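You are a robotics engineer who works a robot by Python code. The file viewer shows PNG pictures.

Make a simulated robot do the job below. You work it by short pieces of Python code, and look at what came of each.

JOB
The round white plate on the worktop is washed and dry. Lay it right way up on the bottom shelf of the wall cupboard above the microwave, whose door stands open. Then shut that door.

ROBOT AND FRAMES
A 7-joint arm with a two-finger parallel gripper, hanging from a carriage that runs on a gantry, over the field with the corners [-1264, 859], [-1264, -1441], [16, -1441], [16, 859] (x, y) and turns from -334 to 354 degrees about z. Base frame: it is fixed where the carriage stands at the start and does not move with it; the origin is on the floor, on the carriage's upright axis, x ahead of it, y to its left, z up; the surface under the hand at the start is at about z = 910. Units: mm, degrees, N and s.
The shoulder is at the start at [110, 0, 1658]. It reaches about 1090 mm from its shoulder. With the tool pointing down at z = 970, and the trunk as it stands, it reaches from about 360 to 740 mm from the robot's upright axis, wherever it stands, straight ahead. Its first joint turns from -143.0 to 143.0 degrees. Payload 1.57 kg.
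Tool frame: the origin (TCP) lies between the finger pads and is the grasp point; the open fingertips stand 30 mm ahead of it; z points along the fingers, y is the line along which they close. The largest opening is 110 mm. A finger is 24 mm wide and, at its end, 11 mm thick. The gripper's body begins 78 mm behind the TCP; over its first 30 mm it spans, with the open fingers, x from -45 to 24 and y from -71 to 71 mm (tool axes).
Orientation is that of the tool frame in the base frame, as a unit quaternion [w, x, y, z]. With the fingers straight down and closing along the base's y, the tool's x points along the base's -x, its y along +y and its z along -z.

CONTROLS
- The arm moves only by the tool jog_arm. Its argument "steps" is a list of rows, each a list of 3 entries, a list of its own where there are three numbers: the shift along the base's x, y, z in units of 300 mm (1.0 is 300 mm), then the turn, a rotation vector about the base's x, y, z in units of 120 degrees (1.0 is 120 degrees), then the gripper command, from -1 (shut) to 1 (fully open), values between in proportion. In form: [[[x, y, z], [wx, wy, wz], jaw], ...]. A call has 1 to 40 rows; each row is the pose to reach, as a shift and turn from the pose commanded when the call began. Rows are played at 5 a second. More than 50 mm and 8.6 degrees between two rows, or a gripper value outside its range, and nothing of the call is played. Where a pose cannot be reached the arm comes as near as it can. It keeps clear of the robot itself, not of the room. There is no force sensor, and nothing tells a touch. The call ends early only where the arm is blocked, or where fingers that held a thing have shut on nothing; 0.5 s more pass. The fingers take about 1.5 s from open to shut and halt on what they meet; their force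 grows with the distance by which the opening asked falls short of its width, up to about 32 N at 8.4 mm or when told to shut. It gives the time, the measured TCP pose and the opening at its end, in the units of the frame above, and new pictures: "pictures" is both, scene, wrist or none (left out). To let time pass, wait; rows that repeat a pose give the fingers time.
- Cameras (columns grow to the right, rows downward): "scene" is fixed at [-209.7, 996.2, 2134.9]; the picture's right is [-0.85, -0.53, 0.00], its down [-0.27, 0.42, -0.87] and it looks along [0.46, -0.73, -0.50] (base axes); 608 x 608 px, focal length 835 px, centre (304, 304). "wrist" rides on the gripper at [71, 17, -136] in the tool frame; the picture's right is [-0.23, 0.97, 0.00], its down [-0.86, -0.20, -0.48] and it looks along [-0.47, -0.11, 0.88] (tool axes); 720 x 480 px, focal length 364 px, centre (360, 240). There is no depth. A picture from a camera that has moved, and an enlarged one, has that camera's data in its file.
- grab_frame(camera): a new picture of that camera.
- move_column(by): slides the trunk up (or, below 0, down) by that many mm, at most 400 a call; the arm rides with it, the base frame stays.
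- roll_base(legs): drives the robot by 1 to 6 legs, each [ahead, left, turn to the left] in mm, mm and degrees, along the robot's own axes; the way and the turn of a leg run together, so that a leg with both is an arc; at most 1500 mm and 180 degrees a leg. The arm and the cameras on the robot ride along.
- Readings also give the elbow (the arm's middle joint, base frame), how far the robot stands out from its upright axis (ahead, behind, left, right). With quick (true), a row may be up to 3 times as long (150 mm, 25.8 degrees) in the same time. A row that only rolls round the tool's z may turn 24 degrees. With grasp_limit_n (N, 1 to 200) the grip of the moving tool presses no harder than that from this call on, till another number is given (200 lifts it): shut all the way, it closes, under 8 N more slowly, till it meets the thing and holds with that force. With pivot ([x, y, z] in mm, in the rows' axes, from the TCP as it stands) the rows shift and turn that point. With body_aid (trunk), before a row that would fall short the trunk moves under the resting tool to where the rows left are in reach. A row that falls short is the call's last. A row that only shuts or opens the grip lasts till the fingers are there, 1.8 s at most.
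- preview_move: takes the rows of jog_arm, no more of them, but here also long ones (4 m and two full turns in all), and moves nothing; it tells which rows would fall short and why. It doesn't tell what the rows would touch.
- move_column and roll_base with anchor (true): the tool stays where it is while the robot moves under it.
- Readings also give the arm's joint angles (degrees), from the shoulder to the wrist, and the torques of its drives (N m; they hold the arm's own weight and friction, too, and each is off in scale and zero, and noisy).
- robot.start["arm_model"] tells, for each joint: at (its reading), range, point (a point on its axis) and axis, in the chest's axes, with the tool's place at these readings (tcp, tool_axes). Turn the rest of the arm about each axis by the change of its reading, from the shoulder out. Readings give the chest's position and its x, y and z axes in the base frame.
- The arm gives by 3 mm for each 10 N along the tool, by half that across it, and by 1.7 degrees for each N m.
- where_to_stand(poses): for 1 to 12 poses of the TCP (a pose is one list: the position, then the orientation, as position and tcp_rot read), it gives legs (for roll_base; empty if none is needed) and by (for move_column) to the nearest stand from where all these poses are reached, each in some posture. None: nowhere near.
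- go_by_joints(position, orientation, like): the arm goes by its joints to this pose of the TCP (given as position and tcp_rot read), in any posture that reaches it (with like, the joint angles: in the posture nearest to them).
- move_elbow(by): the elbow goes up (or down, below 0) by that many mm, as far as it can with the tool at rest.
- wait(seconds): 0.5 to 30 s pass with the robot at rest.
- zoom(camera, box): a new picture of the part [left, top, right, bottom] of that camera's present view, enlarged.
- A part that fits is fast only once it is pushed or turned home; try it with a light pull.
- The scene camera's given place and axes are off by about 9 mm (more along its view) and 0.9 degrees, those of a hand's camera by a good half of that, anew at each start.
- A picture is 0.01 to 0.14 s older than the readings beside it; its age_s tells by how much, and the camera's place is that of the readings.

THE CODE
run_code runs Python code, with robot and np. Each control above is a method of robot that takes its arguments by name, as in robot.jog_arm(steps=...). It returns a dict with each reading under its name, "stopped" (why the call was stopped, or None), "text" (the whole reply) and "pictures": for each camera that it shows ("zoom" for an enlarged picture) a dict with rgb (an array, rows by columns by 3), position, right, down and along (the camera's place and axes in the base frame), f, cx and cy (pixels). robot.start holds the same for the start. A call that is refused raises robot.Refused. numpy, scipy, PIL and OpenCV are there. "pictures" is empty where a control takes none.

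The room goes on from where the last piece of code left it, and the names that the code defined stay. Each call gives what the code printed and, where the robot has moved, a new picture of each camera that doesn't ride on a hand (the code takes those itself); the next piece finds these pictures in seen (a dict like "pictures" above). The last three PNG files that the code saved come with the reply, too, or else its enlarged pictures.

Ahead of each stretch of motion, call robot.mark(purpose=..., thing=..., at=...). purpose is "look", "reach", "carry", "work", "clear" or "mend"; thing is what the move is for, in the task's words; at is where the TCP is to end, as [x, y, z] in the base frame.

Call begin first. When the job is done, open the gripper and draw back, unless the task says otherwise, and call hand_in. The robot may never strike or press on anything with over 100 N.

Request:
begin()

```text
The code runs in /workdir/runs/start0.
time: 0.0
position: [451.4, -536.0, 1000.0]
tcp_rot: [0.0, 0.001, 1.0, 0.001]
opening: 110.0
joint angles: [66.3, 20.0, -5.9, 7.7, -5.9, -30.5, -56.1]
joint torques: [1.09, 25.44, -1.52, 6.55, 0.29, -0.05, 0.05]
elbow: [332.6, -360.1, 1315.5]
trunk travel left (down, up): [-511.0, 84.0]
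robot x, y, heading: [-1.5, 0.6, -0.2]
stands out: [515.0, 140.0, 100.0, 607.0]
chest position: [0.4, 0.0, 1572.2]
chest axes: [[1.0, 0.0, 0.0], [0.0, 1.0, 0.0], [0.0, 0.0, 1.0]]
at 0 s; pictures: scene
```

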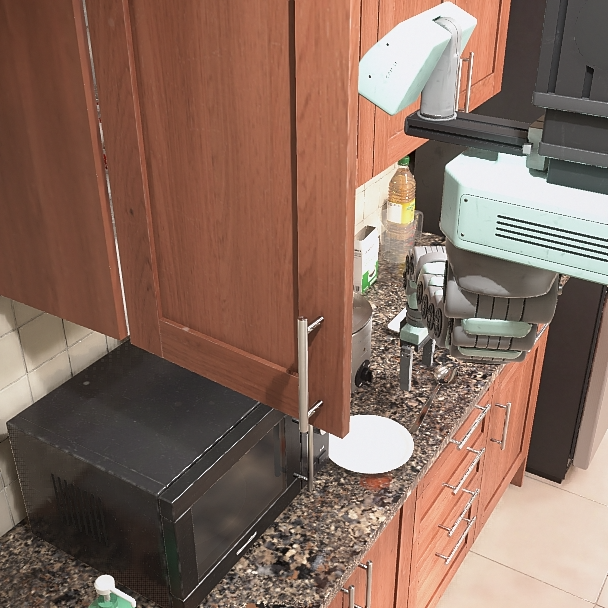

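```python
import json
from PIL import Image
print({k:v for k,v in robot.start.items() if k not in('pictures',)})
r=robot.grab_frame(camera='wrist')
p=r['pictures']['wrist']
print({k:v for k,v in p.items() if k!='rgb'})
Image.fromarray(p['rgb']).save('w0.png')
W0=p
r=robot.grab_frame(camera='scene');S0=r['pictures']['scene']
print({k:v for k,v in S0.items() if k!='rgb'})
Image.fromarray(S0['rgb']).resize((1216,1216),Image.LANCZOS).save('s0.png')
```

```text
{'stopped': None, 'text': 'time: 0.0\nposition: [451.4, -536.0, 1000.0]\ntcp_rot: [0.0, 0.001, 1.0, 0.001]\nopening: 110.0\njoint angles: [66.3, 20.0, -5.9, 7.7, -5.9, -30.5, -56.1]\njoint torques: [1.09, 25.44, -1.52, 6.55, 0.29, -0.05, 0.05]\nelbow: [332.6, -360.1, 1315.5]\ntrunk travel left (down, up): [-511.0, 84.0]\nrobot x, y, heading: [-1.5, 0.6, -0.2]\nstands out: [515.0, 140.0, 100.0, 607.0]\nchest position: [0.4, 0.0, 1572.2]\nchest axes: [[1.0, 0.0, 0.0], [0.0, 1.0, 0.0], [0.0, 0.0, 1.0]]', 'time': 0.0, 'position': [451.4, -536.0, 1000.0], 'tcp_rot': [0.0, 0.001, 1.0, 0.001], 'opening': 110.0, 'joint angles': [66.3, 20.0, -5.9, 7.7, -5.9, -30.5, -56.1], 'joint torques': [1.09, 25.44, -1.52, 6.55, 0.29, -0.05, 0.05], 'elbow': [332.6, -360.1, 1315.5], 'trunk travel left (down, up)': [-511.0, 84.0], 'robot x, y, heading': [-1.5, 0.6, -0.2], 'stands out': [515.0, 140.0, 100.0, 607.0], 'chest position': [0.4, 0.0, 1572.2], 'chest axes': [[1.0, 0.0, 0.0], [0.0, 1.0, 0.0], [0.0, 0.0, 1.0]], 'arm_model': {'at': [66.29, 19.99, -5.92, 7.72, -5.9, -30.46, -56.14], 'range': [[-141.0, 141.0], [-24.0, 37.0], [-36.0, 36.0], [-17.0, 37.0], [-164.0, 164.0], [-39.0, 39.0], [-172.0, 172.0]], 'point': [[110.0, 0.0, 85.0], [135.8, -58.7, -111.1], [187.2, -159.0, -176.2], [331.0, -357.7, -255.1], [367.3, -411.8, -253.5], [450.3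, -535.5, -339.9], [450.3, -535.5, -399.9]], 'axis': [[0.0, 0.0, -1.0], [-2.7468, -1.2063, 0.0], [-0.4026, 0.9168, -1.7313], [-3.2985, -2.225, -0.4111], [0.557, -0.8302, 0.024], [-2.4912, -1.6715, 0.0001], [-0.0001, 0.0001, -1.0]], 'slides': [False, False, False, False, False, False, False], 'tcp': [450.3, -535.5, -572.9], 'tool_axes': [[-1.0, -0.0001, 0.0001], [-0.0001, 1.0, 0.0001], [-0.0001, 0.0001, -1.0]]}}
{'position': array([ 380. , -519.4, 1135.3]), 'right': array([2.265e-01, 9.741e-01, 9.000e-04]), 'down': array([ 0.8546, -0.1992,  0.4796]), 'along': array([ 0.4673, -0.1077, -0.8775]), 'f': 363.5, 'cx': 360.0, 'cy': 240.0, 'age_s': 0.037}
{'position': array([-209.7,  996.2, 2134.9]), 'right': array([-0.8451, -0.5347,  0.    ]), 'down': array([-0.2667,  0.4215, -0.8667]), 'along': array([ 0.4634, -0.7324, -0.4988]), 'f': 835.2, 'cx': 304.0, 'cy': 304.0, 'age_s': 0.064}
at 0 s; pictures: w0.png, s0.png
```

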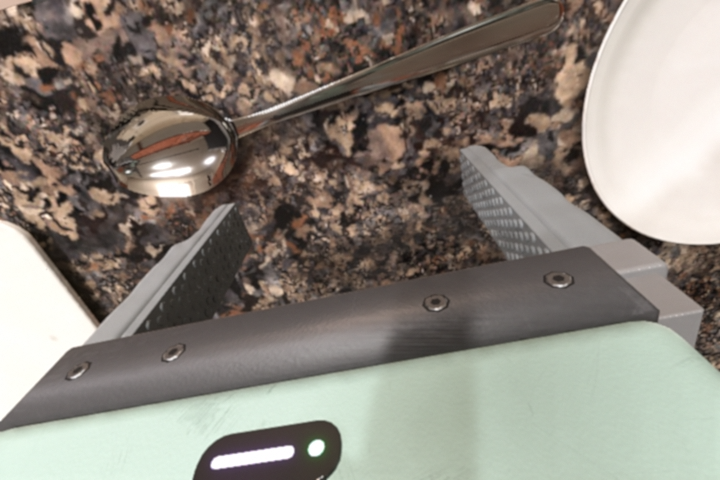

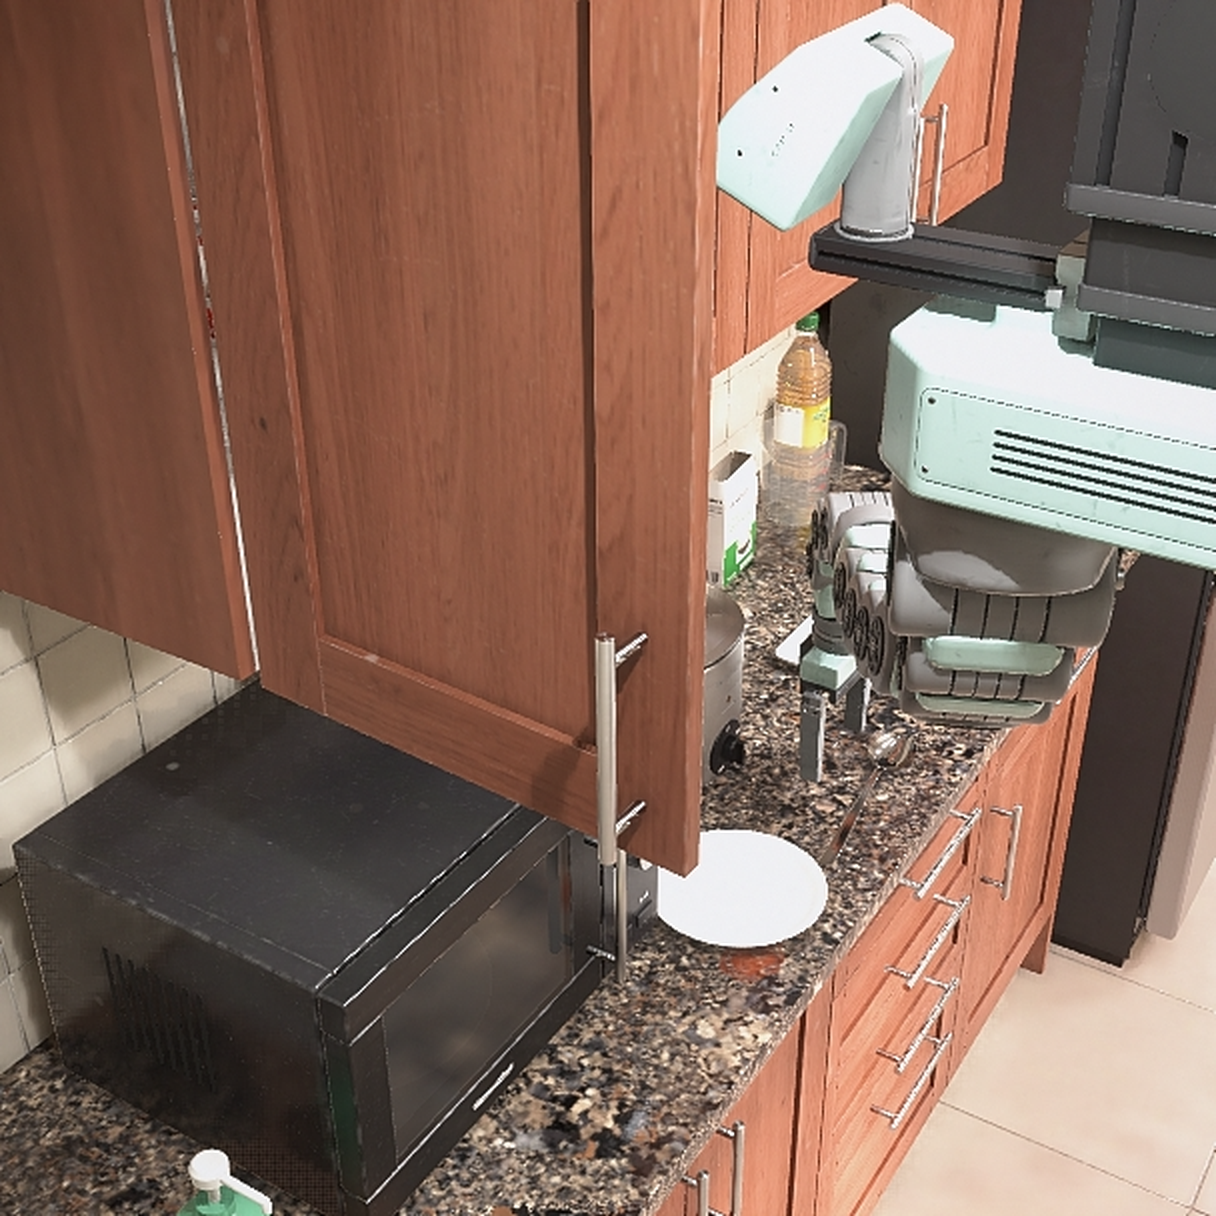

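```python
from scipy.spatial.transform import Rotation as R
import cv2
def ray(p,u,v):
    d=np.array(p['along'])+np.array(p['right'])*(u-p['cx'])/p['f']+np.array(p['down'])*(v-p['cy'])/p['f']
    return np.array(p['position']),d/np.linalg.norm(d)
def hit(p,u,v,val,ax=2):
    o,d=ray(p,u,v); return o+d*(val-o[ax])/d[ax]
def proj(p,X):
    d=np.array(X,float)-p['position']; z=d@p['along']
    return np.array([p['cx']+p['f']*(d@p['right'])/z,p['cy']+p['f']*(d@p['down'])/z]).T
np.set_printoptions(precision=1,suppress=True)
for n,uv,z in [('plate l',(657,900),930),('plate r',(828,886),930),('plate top',(740,829),930),('plate bot',(745,947),930),('counter edge',(1000,750),910),('counter edge',(655,1200),910),('mw bot',(50,1050),910),('mw bot',(375,1215),910),('mw bot',(655,925),910),('spoon end',(828,862),912),('spoon bowl',(890,745),915)]:
    print(n,hit(S0,uv[0]/2,uv[1]/2,z))
print('wrist')
for uv,z in [((584,140),930),((620,5),930),((700,244),930),((560,15),915),((170,145),915)]:
    print(hit(W0,*uv,z))
for i,b in enumerate([[300,380,440,520],[270,290,390,450],[60,280,200,420]]):
    z=robot.zoom(camera='scene',box=b)['pictures']['zoom']
    Image.fromarray(z['rgb']).save(f'z{i}.png')
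    globals()[f'Z{i}']=z
    print({k:v for k,v in z.items() if k!='rgb'},z['rgb'].shape)
```

```text
plate l [ 516.6 -253.3  930. ]
plate r [ 366.9 -376.6  930. ]
plate top [ 500.  -415.8  930. ]
plate bot [ 397.4 -237.3  930. ]
counter edge [ 309.  -762.7  910. ]
counter edge [314.8  87.3 910. ]
mw bot [926.  252.2 910. ]
mw bot [519.4 236.6 910. ]
mw bot [ 508.7 -236.4  910. ]
spoon end [ 394.5 -436.4  912. ]
spoon bowl [ 430.  -690.8  915. ]
wrist
[ 455.7 -408.   930. ]
[ 393.3 -395.2  930. ]
[ 542.2 -330.6  930. ]
[ 391.8 -415.9  915. ]
[ 407.6 -643.4  915. ]
{'position': array([-209.7,  996.2, 2134.9]), 'right': array([-0.8, -0.5,  0. ]), 'down': array([-0.3,  0.4, -0.9]), 'along': array([ 0.5, -0.7, -0.5]), 'f': 3627.3, 'cx': 17.4, 'cy': -330.1, 'age_s': 0.064} (608, 608, 3)
{'position': array([-209.7,  996.2, 2134.9]), 'right': array([-0.8, -0.5,  0. ]), 'down': array([-0.3,  0.4, -0.9]), 'along': array([ 0.5, -0.7, -0.5]), 'f': 3173.9, 'cx': 205.2, 'cy': 53.2, 'age_s': 0.064} (608, 608, 3)
{'position': array([-209.7,  996.2, 2134.9]), 'right': array([-0.8, -0.5,  0. ]), 'down': array([-0.3,  0.4, -0.9]), 'along': array([ 0.5, -0.7, -0.5]), 'f': 3627.3, 'cx': 1059.7, 'cy': 104.2, 'age_s': 0.064} (608, 608, 3)
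at 0 s; pictures: z0.png, z1.png, z2.png
```

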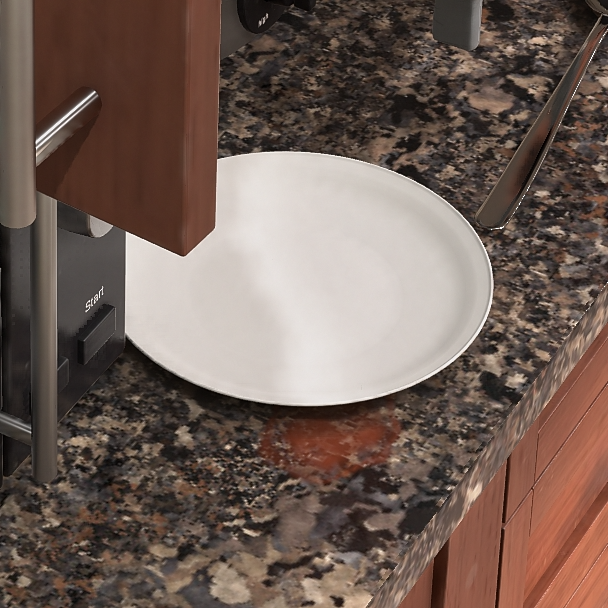

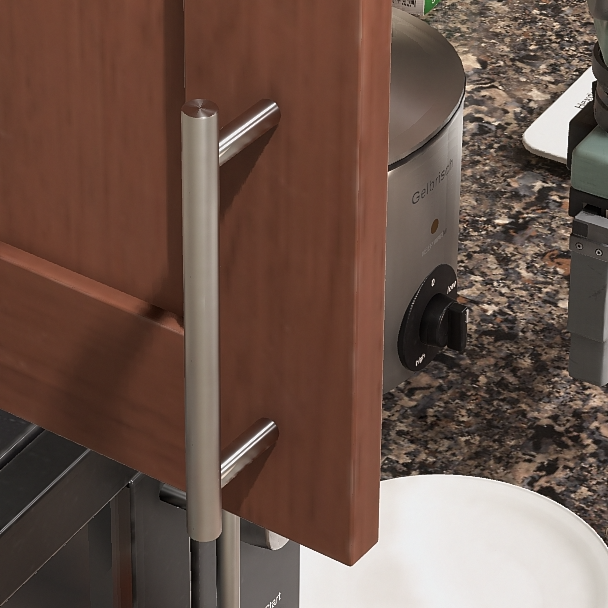

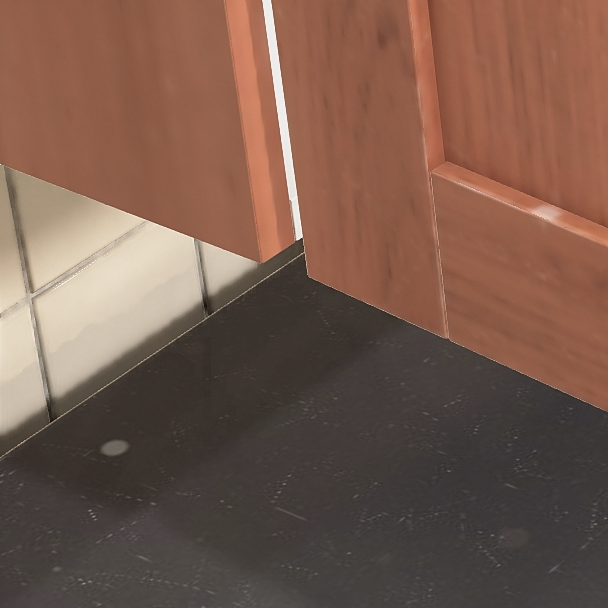

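```python
for z in (1350,1400,1450,1500):
    print(z,'side corner',hit(Z2,261,263,z),'frame',hit(Z2,295,241,z),'door hinge',hit(Z2,309,277,z),'door tip out',hit(Z1,351,566,z),'tip in',hit(Z1,378,542,z),'side back',hit(Z2,0,164,z),'far cab',hit(S0,1003/2,183/2,z),hit(S0,715/2,375/2,z))
# rim contour
def contour(p,seed,thr):
    g=cv2.GaussianBlur(p['rgb'].min(2),(3,3),0)
    m=(g>thr).astype(np.uint8)
    m=cv2.morphologyEx(m,cv2.MORPH_OPEN,np.ones((7,7),np.uint8))
    n,l=cv2.connectedComponents(m); m=(l==l[seed[1],seed[0]]).astype(np.uint8)
    c=max(cv2.findContours(m,cv2.RETR_EXTERNAL,cv2.CHAIN_APPROX_NONE)[0],key=len)[:,0,:].astype(float)+.5
    return c
c0=contour(Z0,(320,280),130); c0=c0[((c0[:,0]>230)|((c0[:,1]>345)&(c0[:,0]>135)))]
cw=contour(W0,(680,120),150); cw=cw[(cw[:,0]<715)&(cw[:,1]>4)&(cw[:,1]<235)&(cw[:,0]<640)]
from scipy.optimize import least_squares
def circ(P):
    A=np.c_[2*P[:,0],2*P[:,1],np.ones(len(P))]; s=np.linalg.lstsq(A,(P[:,:2]**2).sum(1),rcond=None)[0]
    r=np.sqrt(s[2]+s[0]**2+s[1]**2); return s[:2],r,np.std(np.linalg.norm(P[:,:2]-s[:2],axis=1))
for z in (920,930,940):
    print(z,circ(np.array([hit(Z0,*q,z) for q in c0])),circ(np.array([hit(W0,*q,z) for q in cw])))
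print(proj(S0,[[451.4,-536+60,970],[451.4,-536-60,970]]))
z=robot.zoom(camera='scene',box=[380,310,480,410])['pictures']['zoom'];Z3=z
print(proj(Z3,[[451.4-12,-536+66,970],[451.4+12,-536+66,970],[451.4-12,-536-55,970],[451.4+12,-536-55,970]]))
Image.fromarray(z['rgb']).save('z0.png')
z=robot.zoom(camera='scene',box=[340,0,608,268])['pictures']['zoom'];Z4=z
Image.fromarray(z['rgb']).save('z1.png')
z=robot.zoom(camera='scene',box=[20,60,180,220])['pictures']['zoom'];Z5=z
Image.fromarray(z['rgb']).save('z2.png')
```

```text
1350 side corner [ 723.   124.3 1350. ] frame [ 722.9  104.5 1350. ] door hinge [ 699.5  121.8 1350. ] door tip out [ 259.   149.8 1350. ] tip in [ 257.5  131.5 1350. ] side back [ 870.1  125.4 1350. ] far cab [  725.1 -1728.6  1350. ] [ 717.6 -718.2 1350. ]
1400 side corner [ 663.6  179.9 1400. ] frame [ 663.5  161.3 1400. ] door hinge [ 641.5  177.5 1400. ] door tip out [ 229.2  203.7 1400. ] tip in [ 227.7  186.5 1400. ] side back [ 801.4  180.9 1400. ] far cab [  665.5 -1555.   1400. ] [ 658.5 -609.  1400. ]
1450 side corner [ 604.2  235.4 1450. ] frame [ 604.1  218.1 1450. ] door hinge [ 583.6  233.2 1450. ] door tip out [ 199.3  257.7 1450. ] tip in [ 197.9  241.6 1450. ] side back [ 732.6  236.3 1450. ] far cab [  606.  -1381.5  1450. ] [ 599.5 -499.8 1450. ]
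1500 side corner [ 544.7  291.  1500. ] frame [ 544.7  274.9 1500. ] door hinge [ 525.7  288.9 1500. ] door tip out [ 169.4  311.6 1500. ] tip in [ 168.2  296.7 1500. ] side back [ 663.8  291.8 1500. ] far cab [  546.4 -1207.9  1500. ] [ 540.4 -390.6 1500. ]
920 (array([ 459.9, -333.4]), np.float64(102.57066699567338), np.float64(0.36492837492487534)) (array([ 448.1, -300.8]), np.float64(102.98728236285197), np.float64(0.16260693229832618))
930 (array([ 454.4, -322.5]), np.float64(101.72639448768008), np.float64(0.3619246019812458)) (array([ 444.9, -311. ]), np.float64(98.2038507621654), np.float64(0.15505435764442987))
940 (array([ 448.9, -311.5]), np.float64(100.88212197968501), np.float64(0.358920829037611)) (array([ 441.8, -321.1]), np.float64(93.42041916147171), np.float64(0.14750178299054054))
[[401.1 394.4]
 [423.  370. ]]
[[149.2 530.9]
 [ 93.4 511.1]
 [283.4 379.6]
 [229.3 361.5]]
at 0 s; pictures: z0.png, z1.png, z2.png
```

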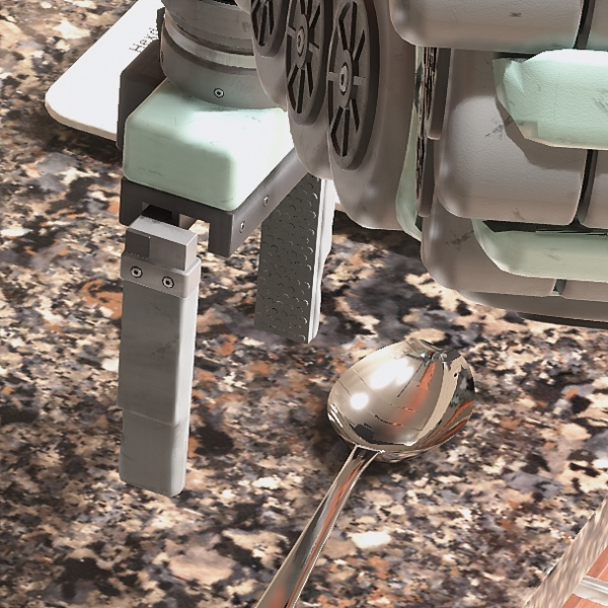

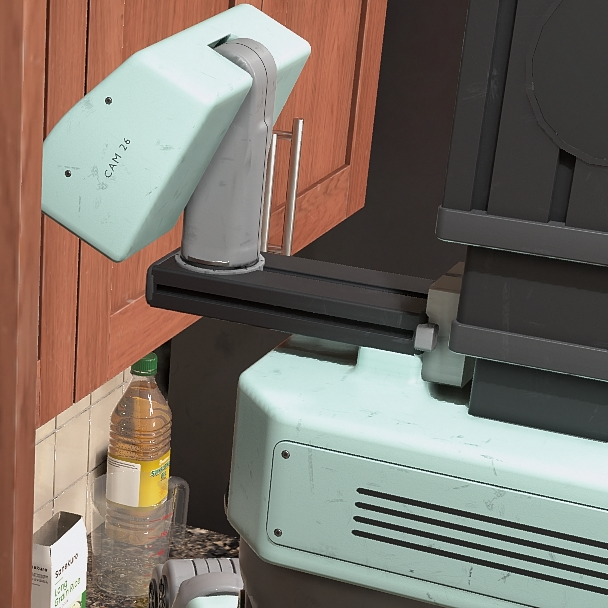

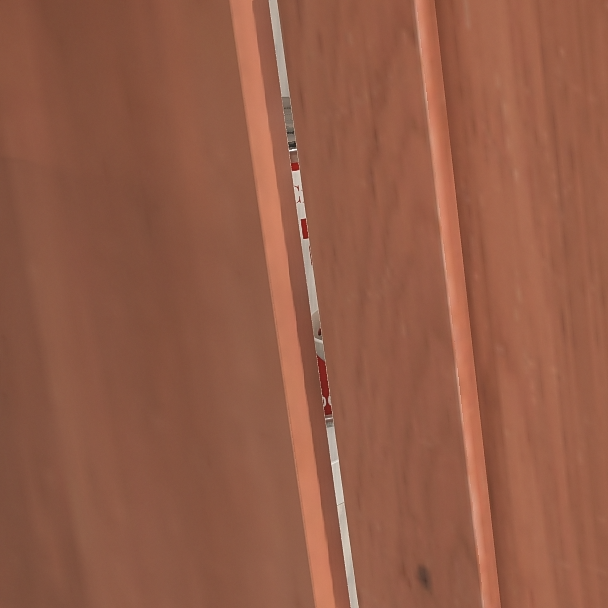

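```python
def rotcam(p,Rm):
    q=dict(p)
    for k in('right','down','along'): q[k]=Rm.apply(p[k])
    return q
pts=np.array([[451.4-12,-536+66,970],[451.4+12,-536+66,970],[451.4-12,-536-55,970],[451.4+12,-536-55,970]])
obs=[(177,497),(120,482),(308,344),(255,328)]
a=pts-Z3['position'];a/=np.linalg.norm(a,axis=1)[:,None]
b=np.array([ray(Z3,*o)[1] for o in obs])
RS=R.from_rotvec(np.cross(b.mean(0),a.mean(0)))
print(np.degrees(RS.as_rotvec())*10)
cs=lambda p:rotcam(p,RS)
for z in (920,925,930,935,940,945):
    print(z,circ(np.array([hit(cs(Z0),*q,z) for q in c0]))[:2],circ(np.array([hit(W0,*q,z) for q in cw]))[:2])
for n,uv,z in [('counter edge',(1000,750),910),('counter edge',(655,1200),910),('mw bot',(50,1050),910),('mw bot',(375,1215),910),('mw bot',(655,925),910),('spoon end',(828,862),912),('spoon bowl',(890,745),915)]:
    print(n,hit(cs(S0),uv[0]/2,uv[1]/2,z))
print(hit(cs(Z0),608,283,910),hit(cs(Z0),370,604,910))
def tri(obs):
    A=np.zeros((3,3));B=np.zeros(3)
    for p,u,v in obs:
        o,d=ray(p,u,v);M=np.eye(3)-np.outer(d,d);A+=M;B+=M@o
    X=np.linalg.solve(A,B)
    return X,[round(float(np.linalg.norm(np.cross(X-ray(p,u,v)[0],ray(p,u,v)[1]))),1) for p,u,v in obs]
print('spoon neck',tri([(cs(Z3),364,452),(W0,234,128)]),'spoon end',tri([(cs(Z0),487,228),(W0,564,13)]))
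def ori(yaw,pitch,camleft=False):
    y,p=np.radians([yaw,pitch])
    z=np.array([np.cos(y)*np.cos(p),np.sin(y)*np.cos(p),-np.sin(p)])
    x=np.array([np.sin(y),-np.cos(y),0])*(-1 if camleft else 1)
    return R.from_matrix(np.c_[x,np.cross(z,x),z])
def q_(Rm): q=Rm.as_quat();return [float(q[3]),*map(float,q[:3])]
def R_(q): return R.from_quat([*q[1:],q[0]])
for cl in (False,True):
  for yaw in (0,-20):
    poses=[[300,-320,960]+q_(ori(yaw,20,cl)),[345,-320,935]+q_(ori(yaw,20,cl)),[330,0,1530]+q_(ori(0,20,cl)),[660,0,1490]+q_(ori(0,20,cl))]
    print(cl,yaw,robot.where_to_stand(poses=poses)['text'])
```

```text
[4.2 0.2 2.1]
920 (array([ 458.6, -311.5]), np.float64(101.04402105295614)) (array([ 448.1, -300.8]), np.float64(102.98728236285197))
925 (array([ 455.9, -306.1]), np.float64(100.62816780967287)) (array([ 446.5, -305.9]), np.float64(100.59556656250695))
930 (array([ 453.1, -300.7]), np.float64(100.21231456638566)) (array([ 444.9, -311. ]), np.float64(98.2038507621654))
935 (array([ 450.4, -295.4]), np.float64(99.79646132310243)) (array([ 443.4, -316.1]), np.float64(95.81213496182096))
940 (array([ 447.6, -290. ]), np.float64(99.38060807981734)) (array([ 441.8, -321.1]), np.float64(93.42041916147171))
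945 (array([ 444.9, -284.6]), np.float64(98.96475483653107)) (array([ 440.2, -326.2]), np.float64(91.02870336113018))
counter edge [ 309.6 -733.5  910. ]
counter edge [314.9 103.1 910. ]
mw bot [923.1 268.8 910. ]
mw bot [518.4 251.7 910. ]
mw bot [ 507.5 -215.7  910. ]
spoon end [ 394.2 -413.   912. ]
spoon bowl [ 429.4 -662.6  915. ]
[ 323.5 -401.2  910. ] [ 320.8 -131.7  910. ]
spoon neck (array([ 409.5, -596.1,  925.9]), [4.2, 4.2]) spoon end (array([ 394.3, -409.9,  908.6]), [2.7, 2.7])
False 0 legs: [[0.0, -300.0, 0.0]]
by: 0.0
False -20 legs: [[0.0, -300.0, 0.0]]
by: 0.0
True 0 legs: [[0.0, -300.0, 0.0]]
by: 0.0
True -20 legs: [[0.0, -300.0, 0.0]]
by: 0.0
at 0 s; pictures: scene
```

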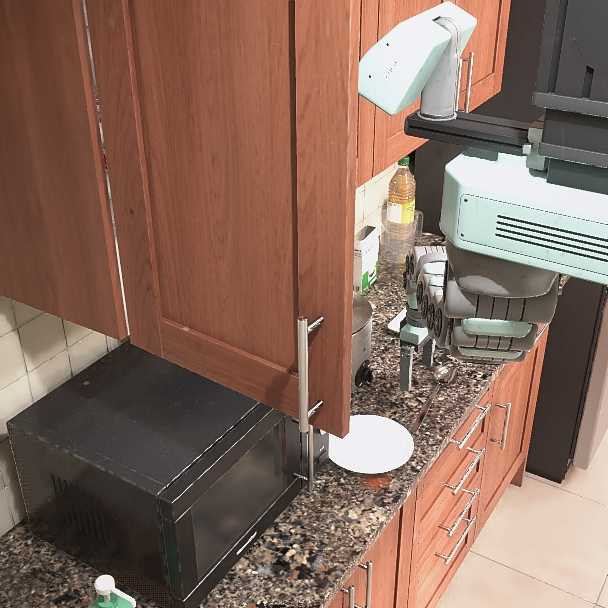

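```python
AM=robot.start['arm_model']
q0=np.array(AM['at']);RG=np.array(AM['range']);PT=np.array(AM['point']);AX=np.array(AM['axis'])
def fk(q,chest=(0,0,1572.2),head=0):
    Rm=np.eye(3);t=np.zeros(3);P=[]
    for i in range(7):
        P.append(Rm@PT[i]+t)
        Ri=R.from_rotvec(AX[i]*np.radians(q[i]-q0[i])).as_matrix()
        t=Rm@(PT[i]-Ri@PT[i])+t;Rm=Rm@Ri
    H=R.from_euler('z',head,degrees=True).as_matrix();c=np.array(chest)
    return H@(Rm@np.array(AM['tcp'])+t)+c,R.from_matrix(H@Rm@np.array(AM['tool_axes']).T),np.array(P)@H.T+c
def ik(pos,Ro,chest,qs,head=0,w=3.0):
    mid=RG.mean(1);hw=(RG[:,1]-RG[:,0])/2
    def f(q):
        p,r,_=fk(q,chest,head)
        return np.r_[p-pos,np.degrees((r*Ro.inv()).as_rotvec())*5,w*((q-mid)/hw)**3]
    s=least_squares(f,np.clip(qs,RG[:,0]+.1,RG[:,1]-.1),bounds=(RG[:,0],RG[:,1]))
    return s.x,np.linalg.norm(s.fun[:6])
for ch in [(-450,-200,1572),(-550,-200,1572),(-450,-200,1400),(-550,-200,1400),(-350,-200,1572),(-300,0,1572),(-450,0,1572)]:
    print(ch)
    for pos,o in [((290,-306,950),ori(0,15)),((345,-306,930),ori(0,15)),((330,-306,1200),ori(0,15)),((330,0,1530),ori(0,15)),((660,0,1490),ori(0,15))]:
        q,e=ik(np.array(pos),o,ch,[10,0,0,15,0,0,-90]);print('  ',pos,q,round(e,1),fk(q,ch)[2][3])
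```

```text
(-450, -200, 1572)
   (290, -306, 950) [ -8.8   4.7   8.2  15.  -39.8  -0.2 -33.6] 0.0 [-127.9 -232.6 1112.5]
   (345, -306, 930) [ 13.5  11.4  -2.7   6.3 -31.6   5.4 -66.6] 8.4 [ -20.  -244.8 1175.1]
   (330, -306, 1200) [  0.3   7.4  19.4  29.4  26.  -20.3 -70.7] 0.0 [-105.1 -352.7 1178.2]
   (330, 0, 1530) [  -9.9   23.   -23.9   27.7  -57.4  -31.9 -104. ] 0.0 [ -16.5   53.3 1402. ]
   (660, 0, 1490) [-12.2  29.2  -1.9   7.6 -18.3 -13.3 -72.8] 121.0 [  92.5  -81.8 1496.7]
(-550, -200, 1572)
   (290, -306, 950) [ 12.7  13.   -3.2   6.1 -32.7   3.7 -65. ] 23.1 [ -97.2 -241.4 1197. ]
   (345, -306, 930) [ 11.3  13.9  -3.3   6.2 -28.6   1.7 -68.2] 72.9 [ -84.4 -234.9 1210.4]
   (330, -306, 1200) [ -2.3  12.3  15.1  21.8  28.3 -16.5 -89.3] 0.0 [-120.6 -307.3 1213.7]
   (330, 0, 1530) [ -2.8  24.9 -19.   20.8 -40.9 -28.2 -84.7] 0.0 [ -53.4  -18.6 1424. ]
   (660, 0, 1490) [-10.2  28.8  -1.6   7.6 -13.3 -12.  -77.1] 215.4 [  -2.3  -99.8 1489. ]
(-450, -200, 1400)
   (290, -306, 950) [ -1.    3.7  18.6  28.8  19.4 -16.3 -68.7] 0.0 [-159.5 -342.4  973.6]
   (345, -306, 930) [ -2.9   6.3  16.3  24.3  23.6 -13.5 -80. ] 0.0 [-109.9 -318.   981.6]
   (330, -306, 1200) [  3.3  14.7  24.2  32.2  42.7 -28.7 -63. ] 0.0 [ -43.  -399.4 1110.5]
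   (330, 0, 1530) [  38.2   37.   -34.6   -0.4  109.1   11.  -172. ] 142.8 [   7.1 -164.3 1415.8]
   (660, 0, 1490) [-11.7  33.2  -2.    7.6 -14.9 -15.7 -77. ] 153.1 [  78.4  -88.9 1402.7]
(-550, -200, 1400)
   (290, -306, 950) [ -3.    9.1  15.3  21.7  28.1 -13.2 -88.2] 0.0 [-165.3 -308.1 1003.9]
   (345, -306, 930) [  10.1   13.1    4.5   15.3   36.8   -9.8 -120.3] 0.0 [-106.9 -293.  1028.1]
   (330, -306, 1200) [ -3.1  17.1  19.1  24.9  33.1 -24.8 -82.2] 0.0 [ -79.7 -330.7 1124.8]
   (330, 0, 1530) [-21.   34.1  -1.3  14.2 -22.5 -28.7 -81.4] 0.1 [ -48.2  -30.7 1421. ]
   (660, 0, 1490) [ -9.9  32.3  -1.7   7.6 -11.6 -13.9 -79.5] 242.7 [ -13.1 -103.5 1386.1]
(-350, -200, 1572)
   (290, -306, 950) [ -9.7  -1.5   8.   20.4 -54.5  -2.5 -17.4] 0.0 [-144.8 -247.5 1085.4]
   (345, -306, 930) [ -6.1   2.4   7.   16.9 -39.   -0.3 -36.5] 0.0 [ -72.8 -236.3 1095.3]
   (330, -306, 1200) [  7.1   3.7  22.6  35.4  25.2 -22.7 -58.1] 0.1 [ -88.  -392.3 1168.7]
   (330, 0, 1530) [ -22.2   24.1  -26.5   32.9  -77.3  -33.1 -123.8] 0.1 [   3.9  124.5 1424.9]
   (660, 0, 1490) [-15.1  29.8  -2.6   7.4 -25.6 -15.4 -66.8] 29.7 [ 182.9  -55.4 1509. ]
(-300, 0, 1572)
   (290, -306, 950) [ 16.4   2.9  11.3  13.8 -54.6   9.9 -21.1] 0.0 [ -52.7 -135.  1110. ]
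   (345, -306, 930) [ 24.6   9.    5.2   6.2 -53.8  13.  -41.2] 0.0 [  50.6 -153.  1147.8]
   (330, -306, 1200) [  17.2    3.7   19.4   22.3 -106.2   10.3   54.1] 0.0 [ -65.2 -196.9 1149.9]
   (330, 0, 1530) [ -5.   29.3  36.   37.   92.6 -39.  -27.8] 21.5 [ 103.3 -208.3 1505.1]
   (660, 0, 1490) [ 18.7  25.  -15.8  17.6 -14.3 -23.9 -90. ] 0.0 [ 243.6   -0.1 1422.1]
(-450, 0, 1572)
   (290, -306, 950) [ 37.4  12.6  -5.    4.  -64.5   9.6 -46.4] 21.0 [ -41.  -164.7 1194.1]
   (345, -306, 930) [ 33.1  13.3  -5.    4.1 -61.8   7.1 -46.3] 62.5 [ -21.6 -147.3 1204.3]
   (330, -306, 1200) [  1.9  10.8  18.4  13.  -94.1   9.3  31.5] 0.0 [ -59.8 -153.9 1207.8]
   (330, 0, 1530) [  16.    22.3  -27.9   31.4  -42.8  -36.6 -119.9] 0.1 [  40.9  114.7 1401.1]
   (660, 0, 1490) [  2.   29.4  -1.    7.7  -0.1 -13.2 -90. ] 96.8 [ 108.1    0.  1500.1]
at 0 s; pictures: none, as the robot has not moved
```

```python
def leg_to(cur,tgt):
    dth=np.radians(tgt[2]-cur[2]);h=np.radians(cur[2])
    d=np.array([[np.cos(h),np.sin(h)],[-np.sin(h),np.cos(h)]])@(np.array(tgt[:2],float)-cur[:2])
    if abs(dth)>1e-3:
        V=np.array([[np.sin(dth),-(1-np.cos(dth))],[1-np.cos(dth),np.sin(dth)]])/dth
        d=np.linalg.solve(V,d)
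    return [float(d[0]),float(d[1]),float(np.degrees(dth))]
def show(r):
    global last
    last=r
    print({k:r.get(k) for k in('stopped','time','position','tcp_rot','opening','joint angles','joint torques','elbow','robot x, y, heading','chest position')})
leg=leg_to(robot.start['robot x, y, heading'],(-390,-270,38));print(leg)
robot.mark(purpose='reach',thing='round white plate',at=[295,-415,1000])
r=robot.roll_base(legs=[leg]);show(r);print(r['text'])
W1=robot.grab_frame(camera='wrist')['pictures']['wrist'];Image.fromarray(W1['rgb']).save('w1.png')
```

```text
[-463.74780415236154, -132.61129657903845, 38.2]
{'stopped': None, 'time': 2.9, 'position': [303.6, -412.8, 1000.6], 'tcp_rot': [0.001, -0.327, 0.945, 0.0], 'opening': 110.0, 'joint angles': [66.3, 20.0, -5.9, 7.7, -5.9, -30.5, -56.2], 'joint torques': [1.04, 23.28, -1.65, 6.74, 0.25, -0.11, 0.06], 'elbow': [99.3, -345.7, 1317.2], 'robot x, y, heading': [-382.4, -268.0, 38.0], 'chest position': [-382.4, -269.0, 1572.3]}
time: 2.9
position: [303.6, -412.8, 1000.6]
tcp_rot: [0.001, -0.327, 0.945, 0.0]
opening: 110.0
joint angles: [66.3, 20.0, -5.9, 7.7, -5.9, -30.5, -56.2]
joint torques: [1.04, 23.28, -1.65, 6.74, 0.25, -0.11, 0.06]
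elbow: [99.3, -345.7, 1317.2]
trunk travel left (down, up): [-511.0, 84.0]
robot x, y, heading: [-382.4, -268.0, 38.0]
stands out: [515.0, 140.0, 100.0, 606.0]
chest position: [-382.4, -269.0, 1572.3]
chest axes: [[0.7873, 0.6166, 0.0], [-0.6166, 0.7873, 0.0], [0.0, 0.0, 1.0]]
at 3 s; pictures: scene, w1.png
```

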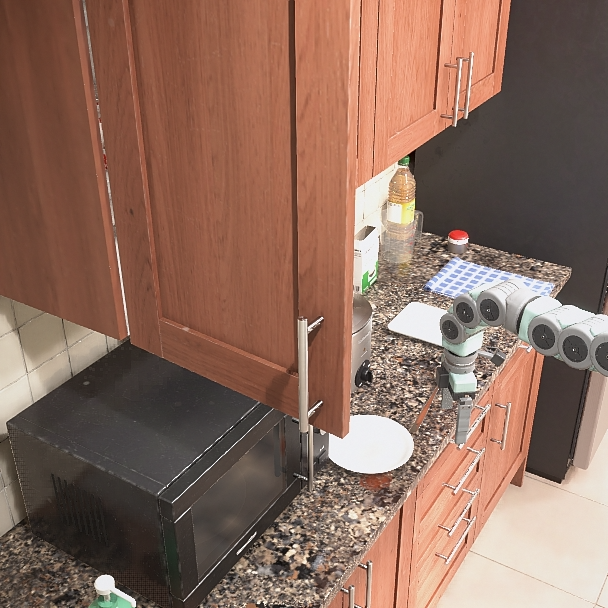

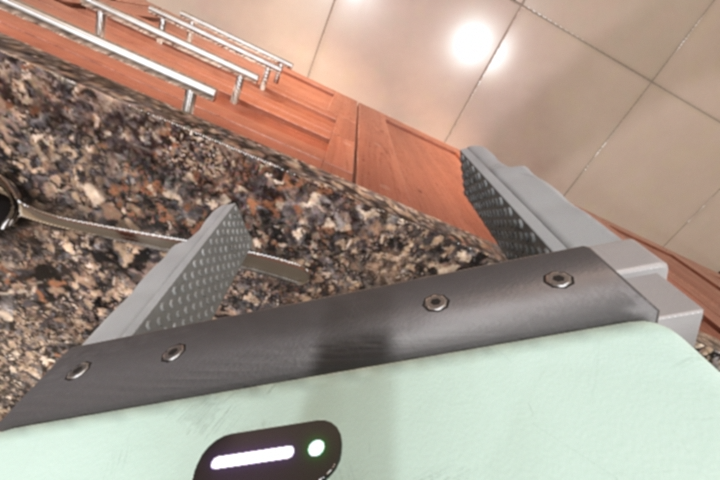

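```python
def ortho(p,xs,ys,z):
    X,Y=np.meshgrid(xs,ys);P=np.c_[X.ravel(),Y.ravel(),np.full(X.size,z)]
    uv=proj(p,P).reshape(*X.shape,2).astype(np.float32)-.5
    return cv2.remap(p['rgb'],uv[...,0],uv[...,1],cv2.INTER_LINEAR)
for z in range(895,926,3):
    a=ortho(W0,np.arange(340,380,.5),np.arange(-600,-480,.5),z).mean(2).astype(np.float32)
    b=ortho(W1,np.arange(320,400,.5),np.arange(-620,-460,.5),z).mean(2).astype(np.float32)
    m=cv2.matchTemplate(b,a,cv2.TM_CCOEFF_NORMED);_,mx,_,l=cv2.minMaxLoc(m)
    print(z,round(mx,3),(np.array(l)-40)/2)
print('edge',hit(W1,150,113,910),hit(W1,290,172,910),hit(W1,0,55,910))
from scipy.spatial.transform import Slerp
cmd=[np.array(last['position']),R_(last['tcp_rot']),110.]
def jaw(o): return float(np.clip(o/55-1,-1,1))
def rows(path):
    return [[list(map(float,(np.array(p)-cmd[0])/300)),list(map(float,np.degrees((o*cmd[1].inv()).as_rotvec())/120)),jaw(g)] for p,o,g in path]
def ease(t): return 0.5*t+0.5*(3*t*t-2*t**3)
def line(p1,o1,g1,n,via=None,start=None):
    p0,o0,g0=start or cmd
    S=Slerp([0,1],R.concatenate([o0,o1]));out=[];p1=np.array(p1,float)
    for i in range(1,n+1):
        t=min(1,ease(i/n))
        p=p0+(p1-p0)*t if via is None else (1-t)**2*p0+2*t*(1-t)*np.array(via)+t*t*p1
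        out.append((p,S(t),g0+(g1-g0)*t))
    return out
def play(path,**k):
    global cmd
    r=robot.jog_arm(steps=rows(path),**k);show(r)
    cmd=[np.array(path[-1][0]),path[-1][1],path[-1][2]]
    if r['stopped']: print(r['text'])
    return r
path=line([272,-306,945],ori(0,15),34,16,via=[235,-350,995])
print(robot.preview_move(steps=rows(path))['text'])
q=np.array(last['joint angles'])
for p,o,g in path[::3]:
    q,e=ik(p,o,last['chest position'],q,38);print(p,q,round(e,1))
```

```text
895 0.395 [10. -4.]
898 0.386 [ 8. -3.]
901 0.379 [ 6. -2.]
904 0.372 [ 4.5 -1. ]
907 0.367 [2.5 0. ]
910 0.362 [0.5 1. ]
913 0.358 [-1.5  2. ]
916 0.358 [-3.5  3. ]
919 0.359 [-5.5  4. ]
922 0.356 [-7.5  5. ]
925 0.351 [-9.5  6. ]
edge [ 321.2 -540.7  910. ] [ 320.3 -453.6  910. ] [ 324.7 -620.5  910. ]
every row is in reach
[ 298.7 -408.2 1000.1] [ 54.9  23.4   2.    0.7   1.3 -23.4 -60.8] 0.0
[ 280.1 -388.1  996.5] [ 31.7  24.4  18.3  -5.4  18.2 -13.4 -87.3] 0.0
[ 264.5 -363.1  988. ] [  4.6  18.4  23.2  -9.  -72.6   5.5  19.1] 0.0
[ 259.  -338.7  974.3] [  4.   16.6  23.1  -8.6 -28.1   9.7 -29.1] 0.0
[ 263.7 -318.7  958.1] [  6.8  13.4  20.2  -6.6  -9.5  14.6 -48.6] 0.0
[ 272. -306.  945.] [ 12.   11.   17.1  -3.2  -3.   16.3 -59.5] 0.0
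at 3 s; pictures: scene
```

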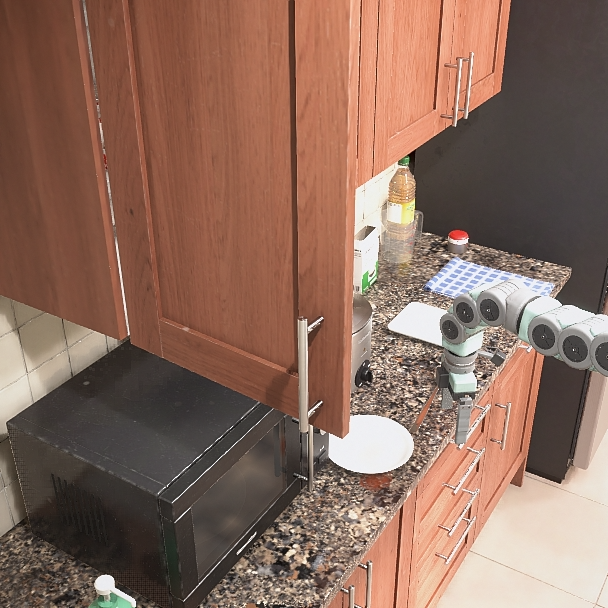

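```python
path=line([282,-306,947],ori(0,15),32,17,via=[250,-345,990])
robot.mark(purpose='reach',thing='round white plate',at=[282,-306,947])
r=play(path,pictures='wrist')
W2=r['pictures']['wrist'];Image.fromarray(W2['rgb']).resize((1440,960),Image.LANCZOS).save('w1.png')
```

```text
{'stopped': None, 'time': 6.7, 'position': [280.7, -306.4, 946.6], 'tcp_rot': [0.43, -0.56, 0.563, -0.43], 'opening': 32.1, 'joint angles': [19.5, -0.6, 15.7, 14.6, 38.6, 4.4, -91.9], 'joint torques': [1.56, 8.34, 5.3, 5.52, 0.1, 1.27, 0.09], 'elbow': [-173.0, -307.1, 1113.6], 'robot x, y, heading': [-382.7, -268.3, 38.0], 'chest position': [-382.6, -269.3, 1572.3]}
at 7 s; pictures: scene, w1.png
```

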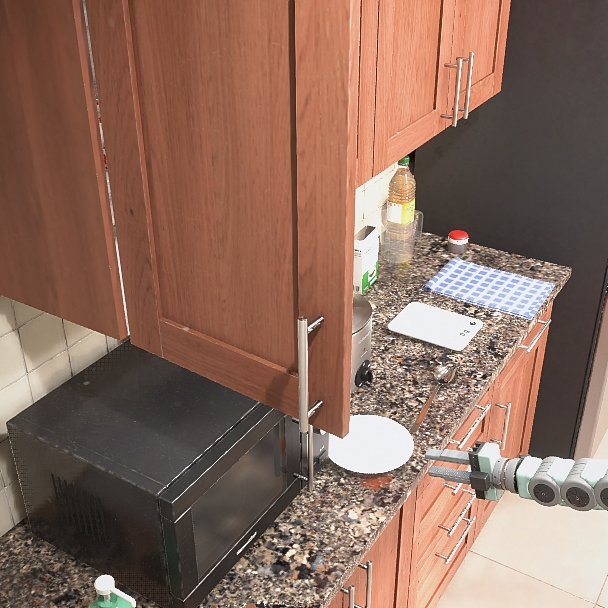

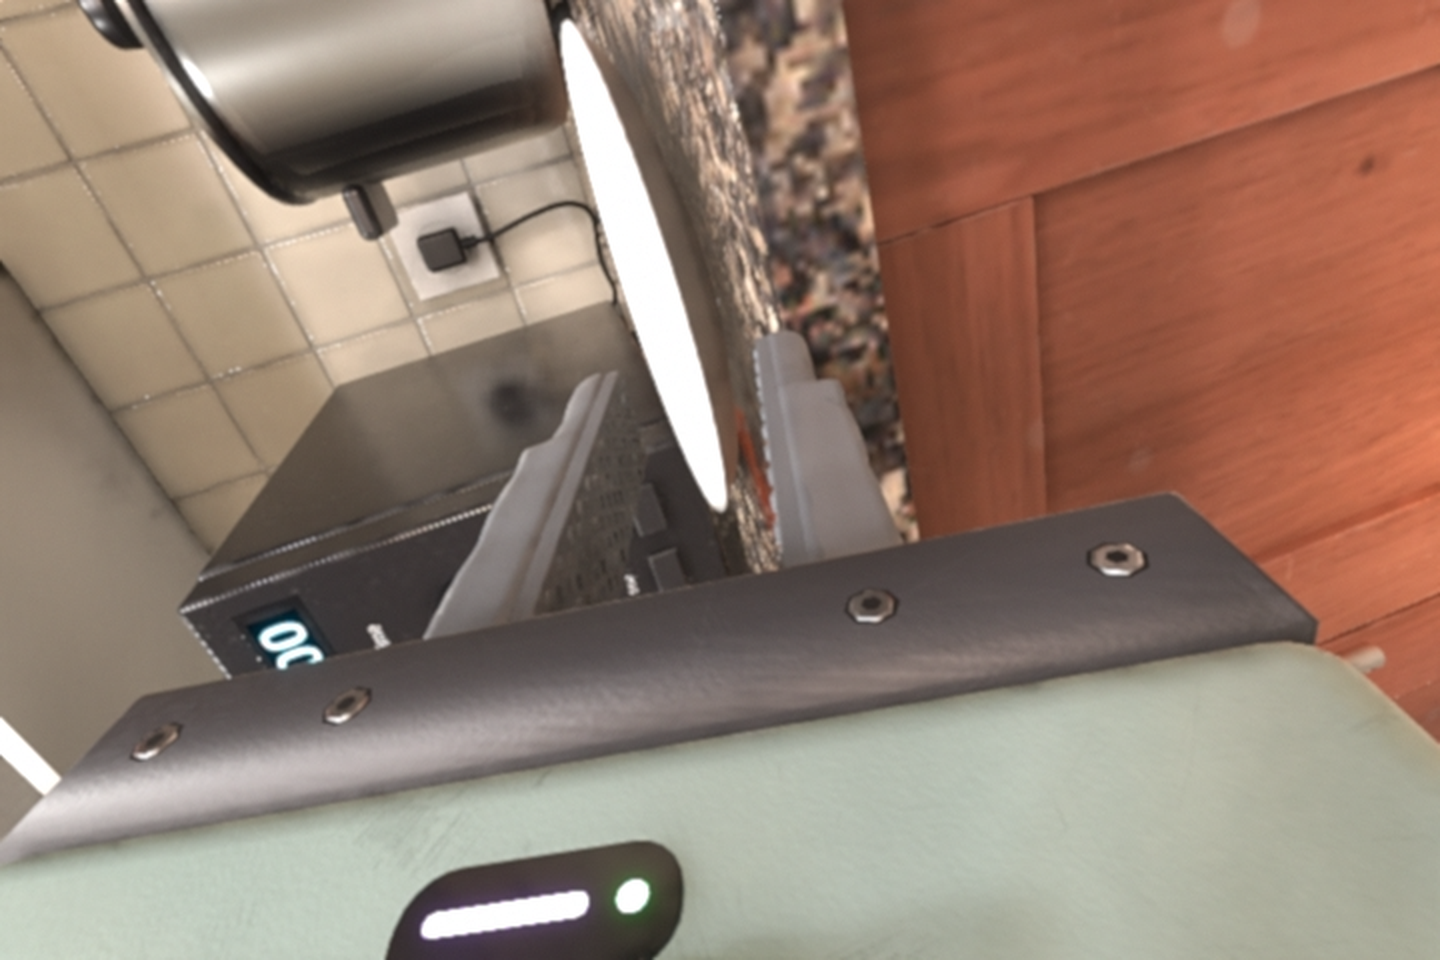

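```python
ZW=robot.zoom(camera='wrist',box=[180,0,600,280])['pictures']['zoom'];print(ZW['rgb'].shape,ZW['f'])
def level(p,yaw,pitch,f,w,h,gam=1.0):
    y,pt=np.radians([yaw,pitch]);al=np.array([np.cos(y)*np.cos(pt),np.sin(y)*np.cos(pt),-np.sin(pt)]);ri=np.array([np.sin(y),-np.cos(y),0]);dn=np.cross(al,ri)
    U,V=np.meshgrid(np.arange(w)+.5,np.arange(h)+.5)
    D=al+ri*((U-w/2)/f)[...,None]+dn*((V-h/2)/f)[...,None]
    uv=proj(p,D.reshape(-1,3)*100+p['position']).reshape(h,w,2).astype(np.float32)-.5
    im=cv2.remap(p['rgb'],uv[...,0],uv[...,1],cv2.INTER_CUBIC)
    im=(255*(im/255.)**gam).astype(np.uint8)
    return dict(rgb=im,position=p['position'],right=ri,down=dn,along=al,f=f,cx=w/2,cy=h/2)
L2=level(ZW,15,8,1800,1400,700,0.6);Image.fromarray(L2['rgb']).save('a.png');print(L2['position'])
ZW2=robot.zoom(camera='wrist',box=[260,110,470,250])['pictures']['zoom']
L3=level(ZW2,22,9,3000,1200,1100,0.6);Image.fromarray(L3['rgb']).save('b.png')
Z6=robot.zoom(camera='scene',box=[390,410,500,520])['pictures']['zoom'];Image.fromarray(Z6['rgb']).save('c.png')
```

```text
(480, 720, 3) 623.1
[ 145.6 -377.4  966.5]
at 7 s; pictures: a.png, b.png, c.png
```

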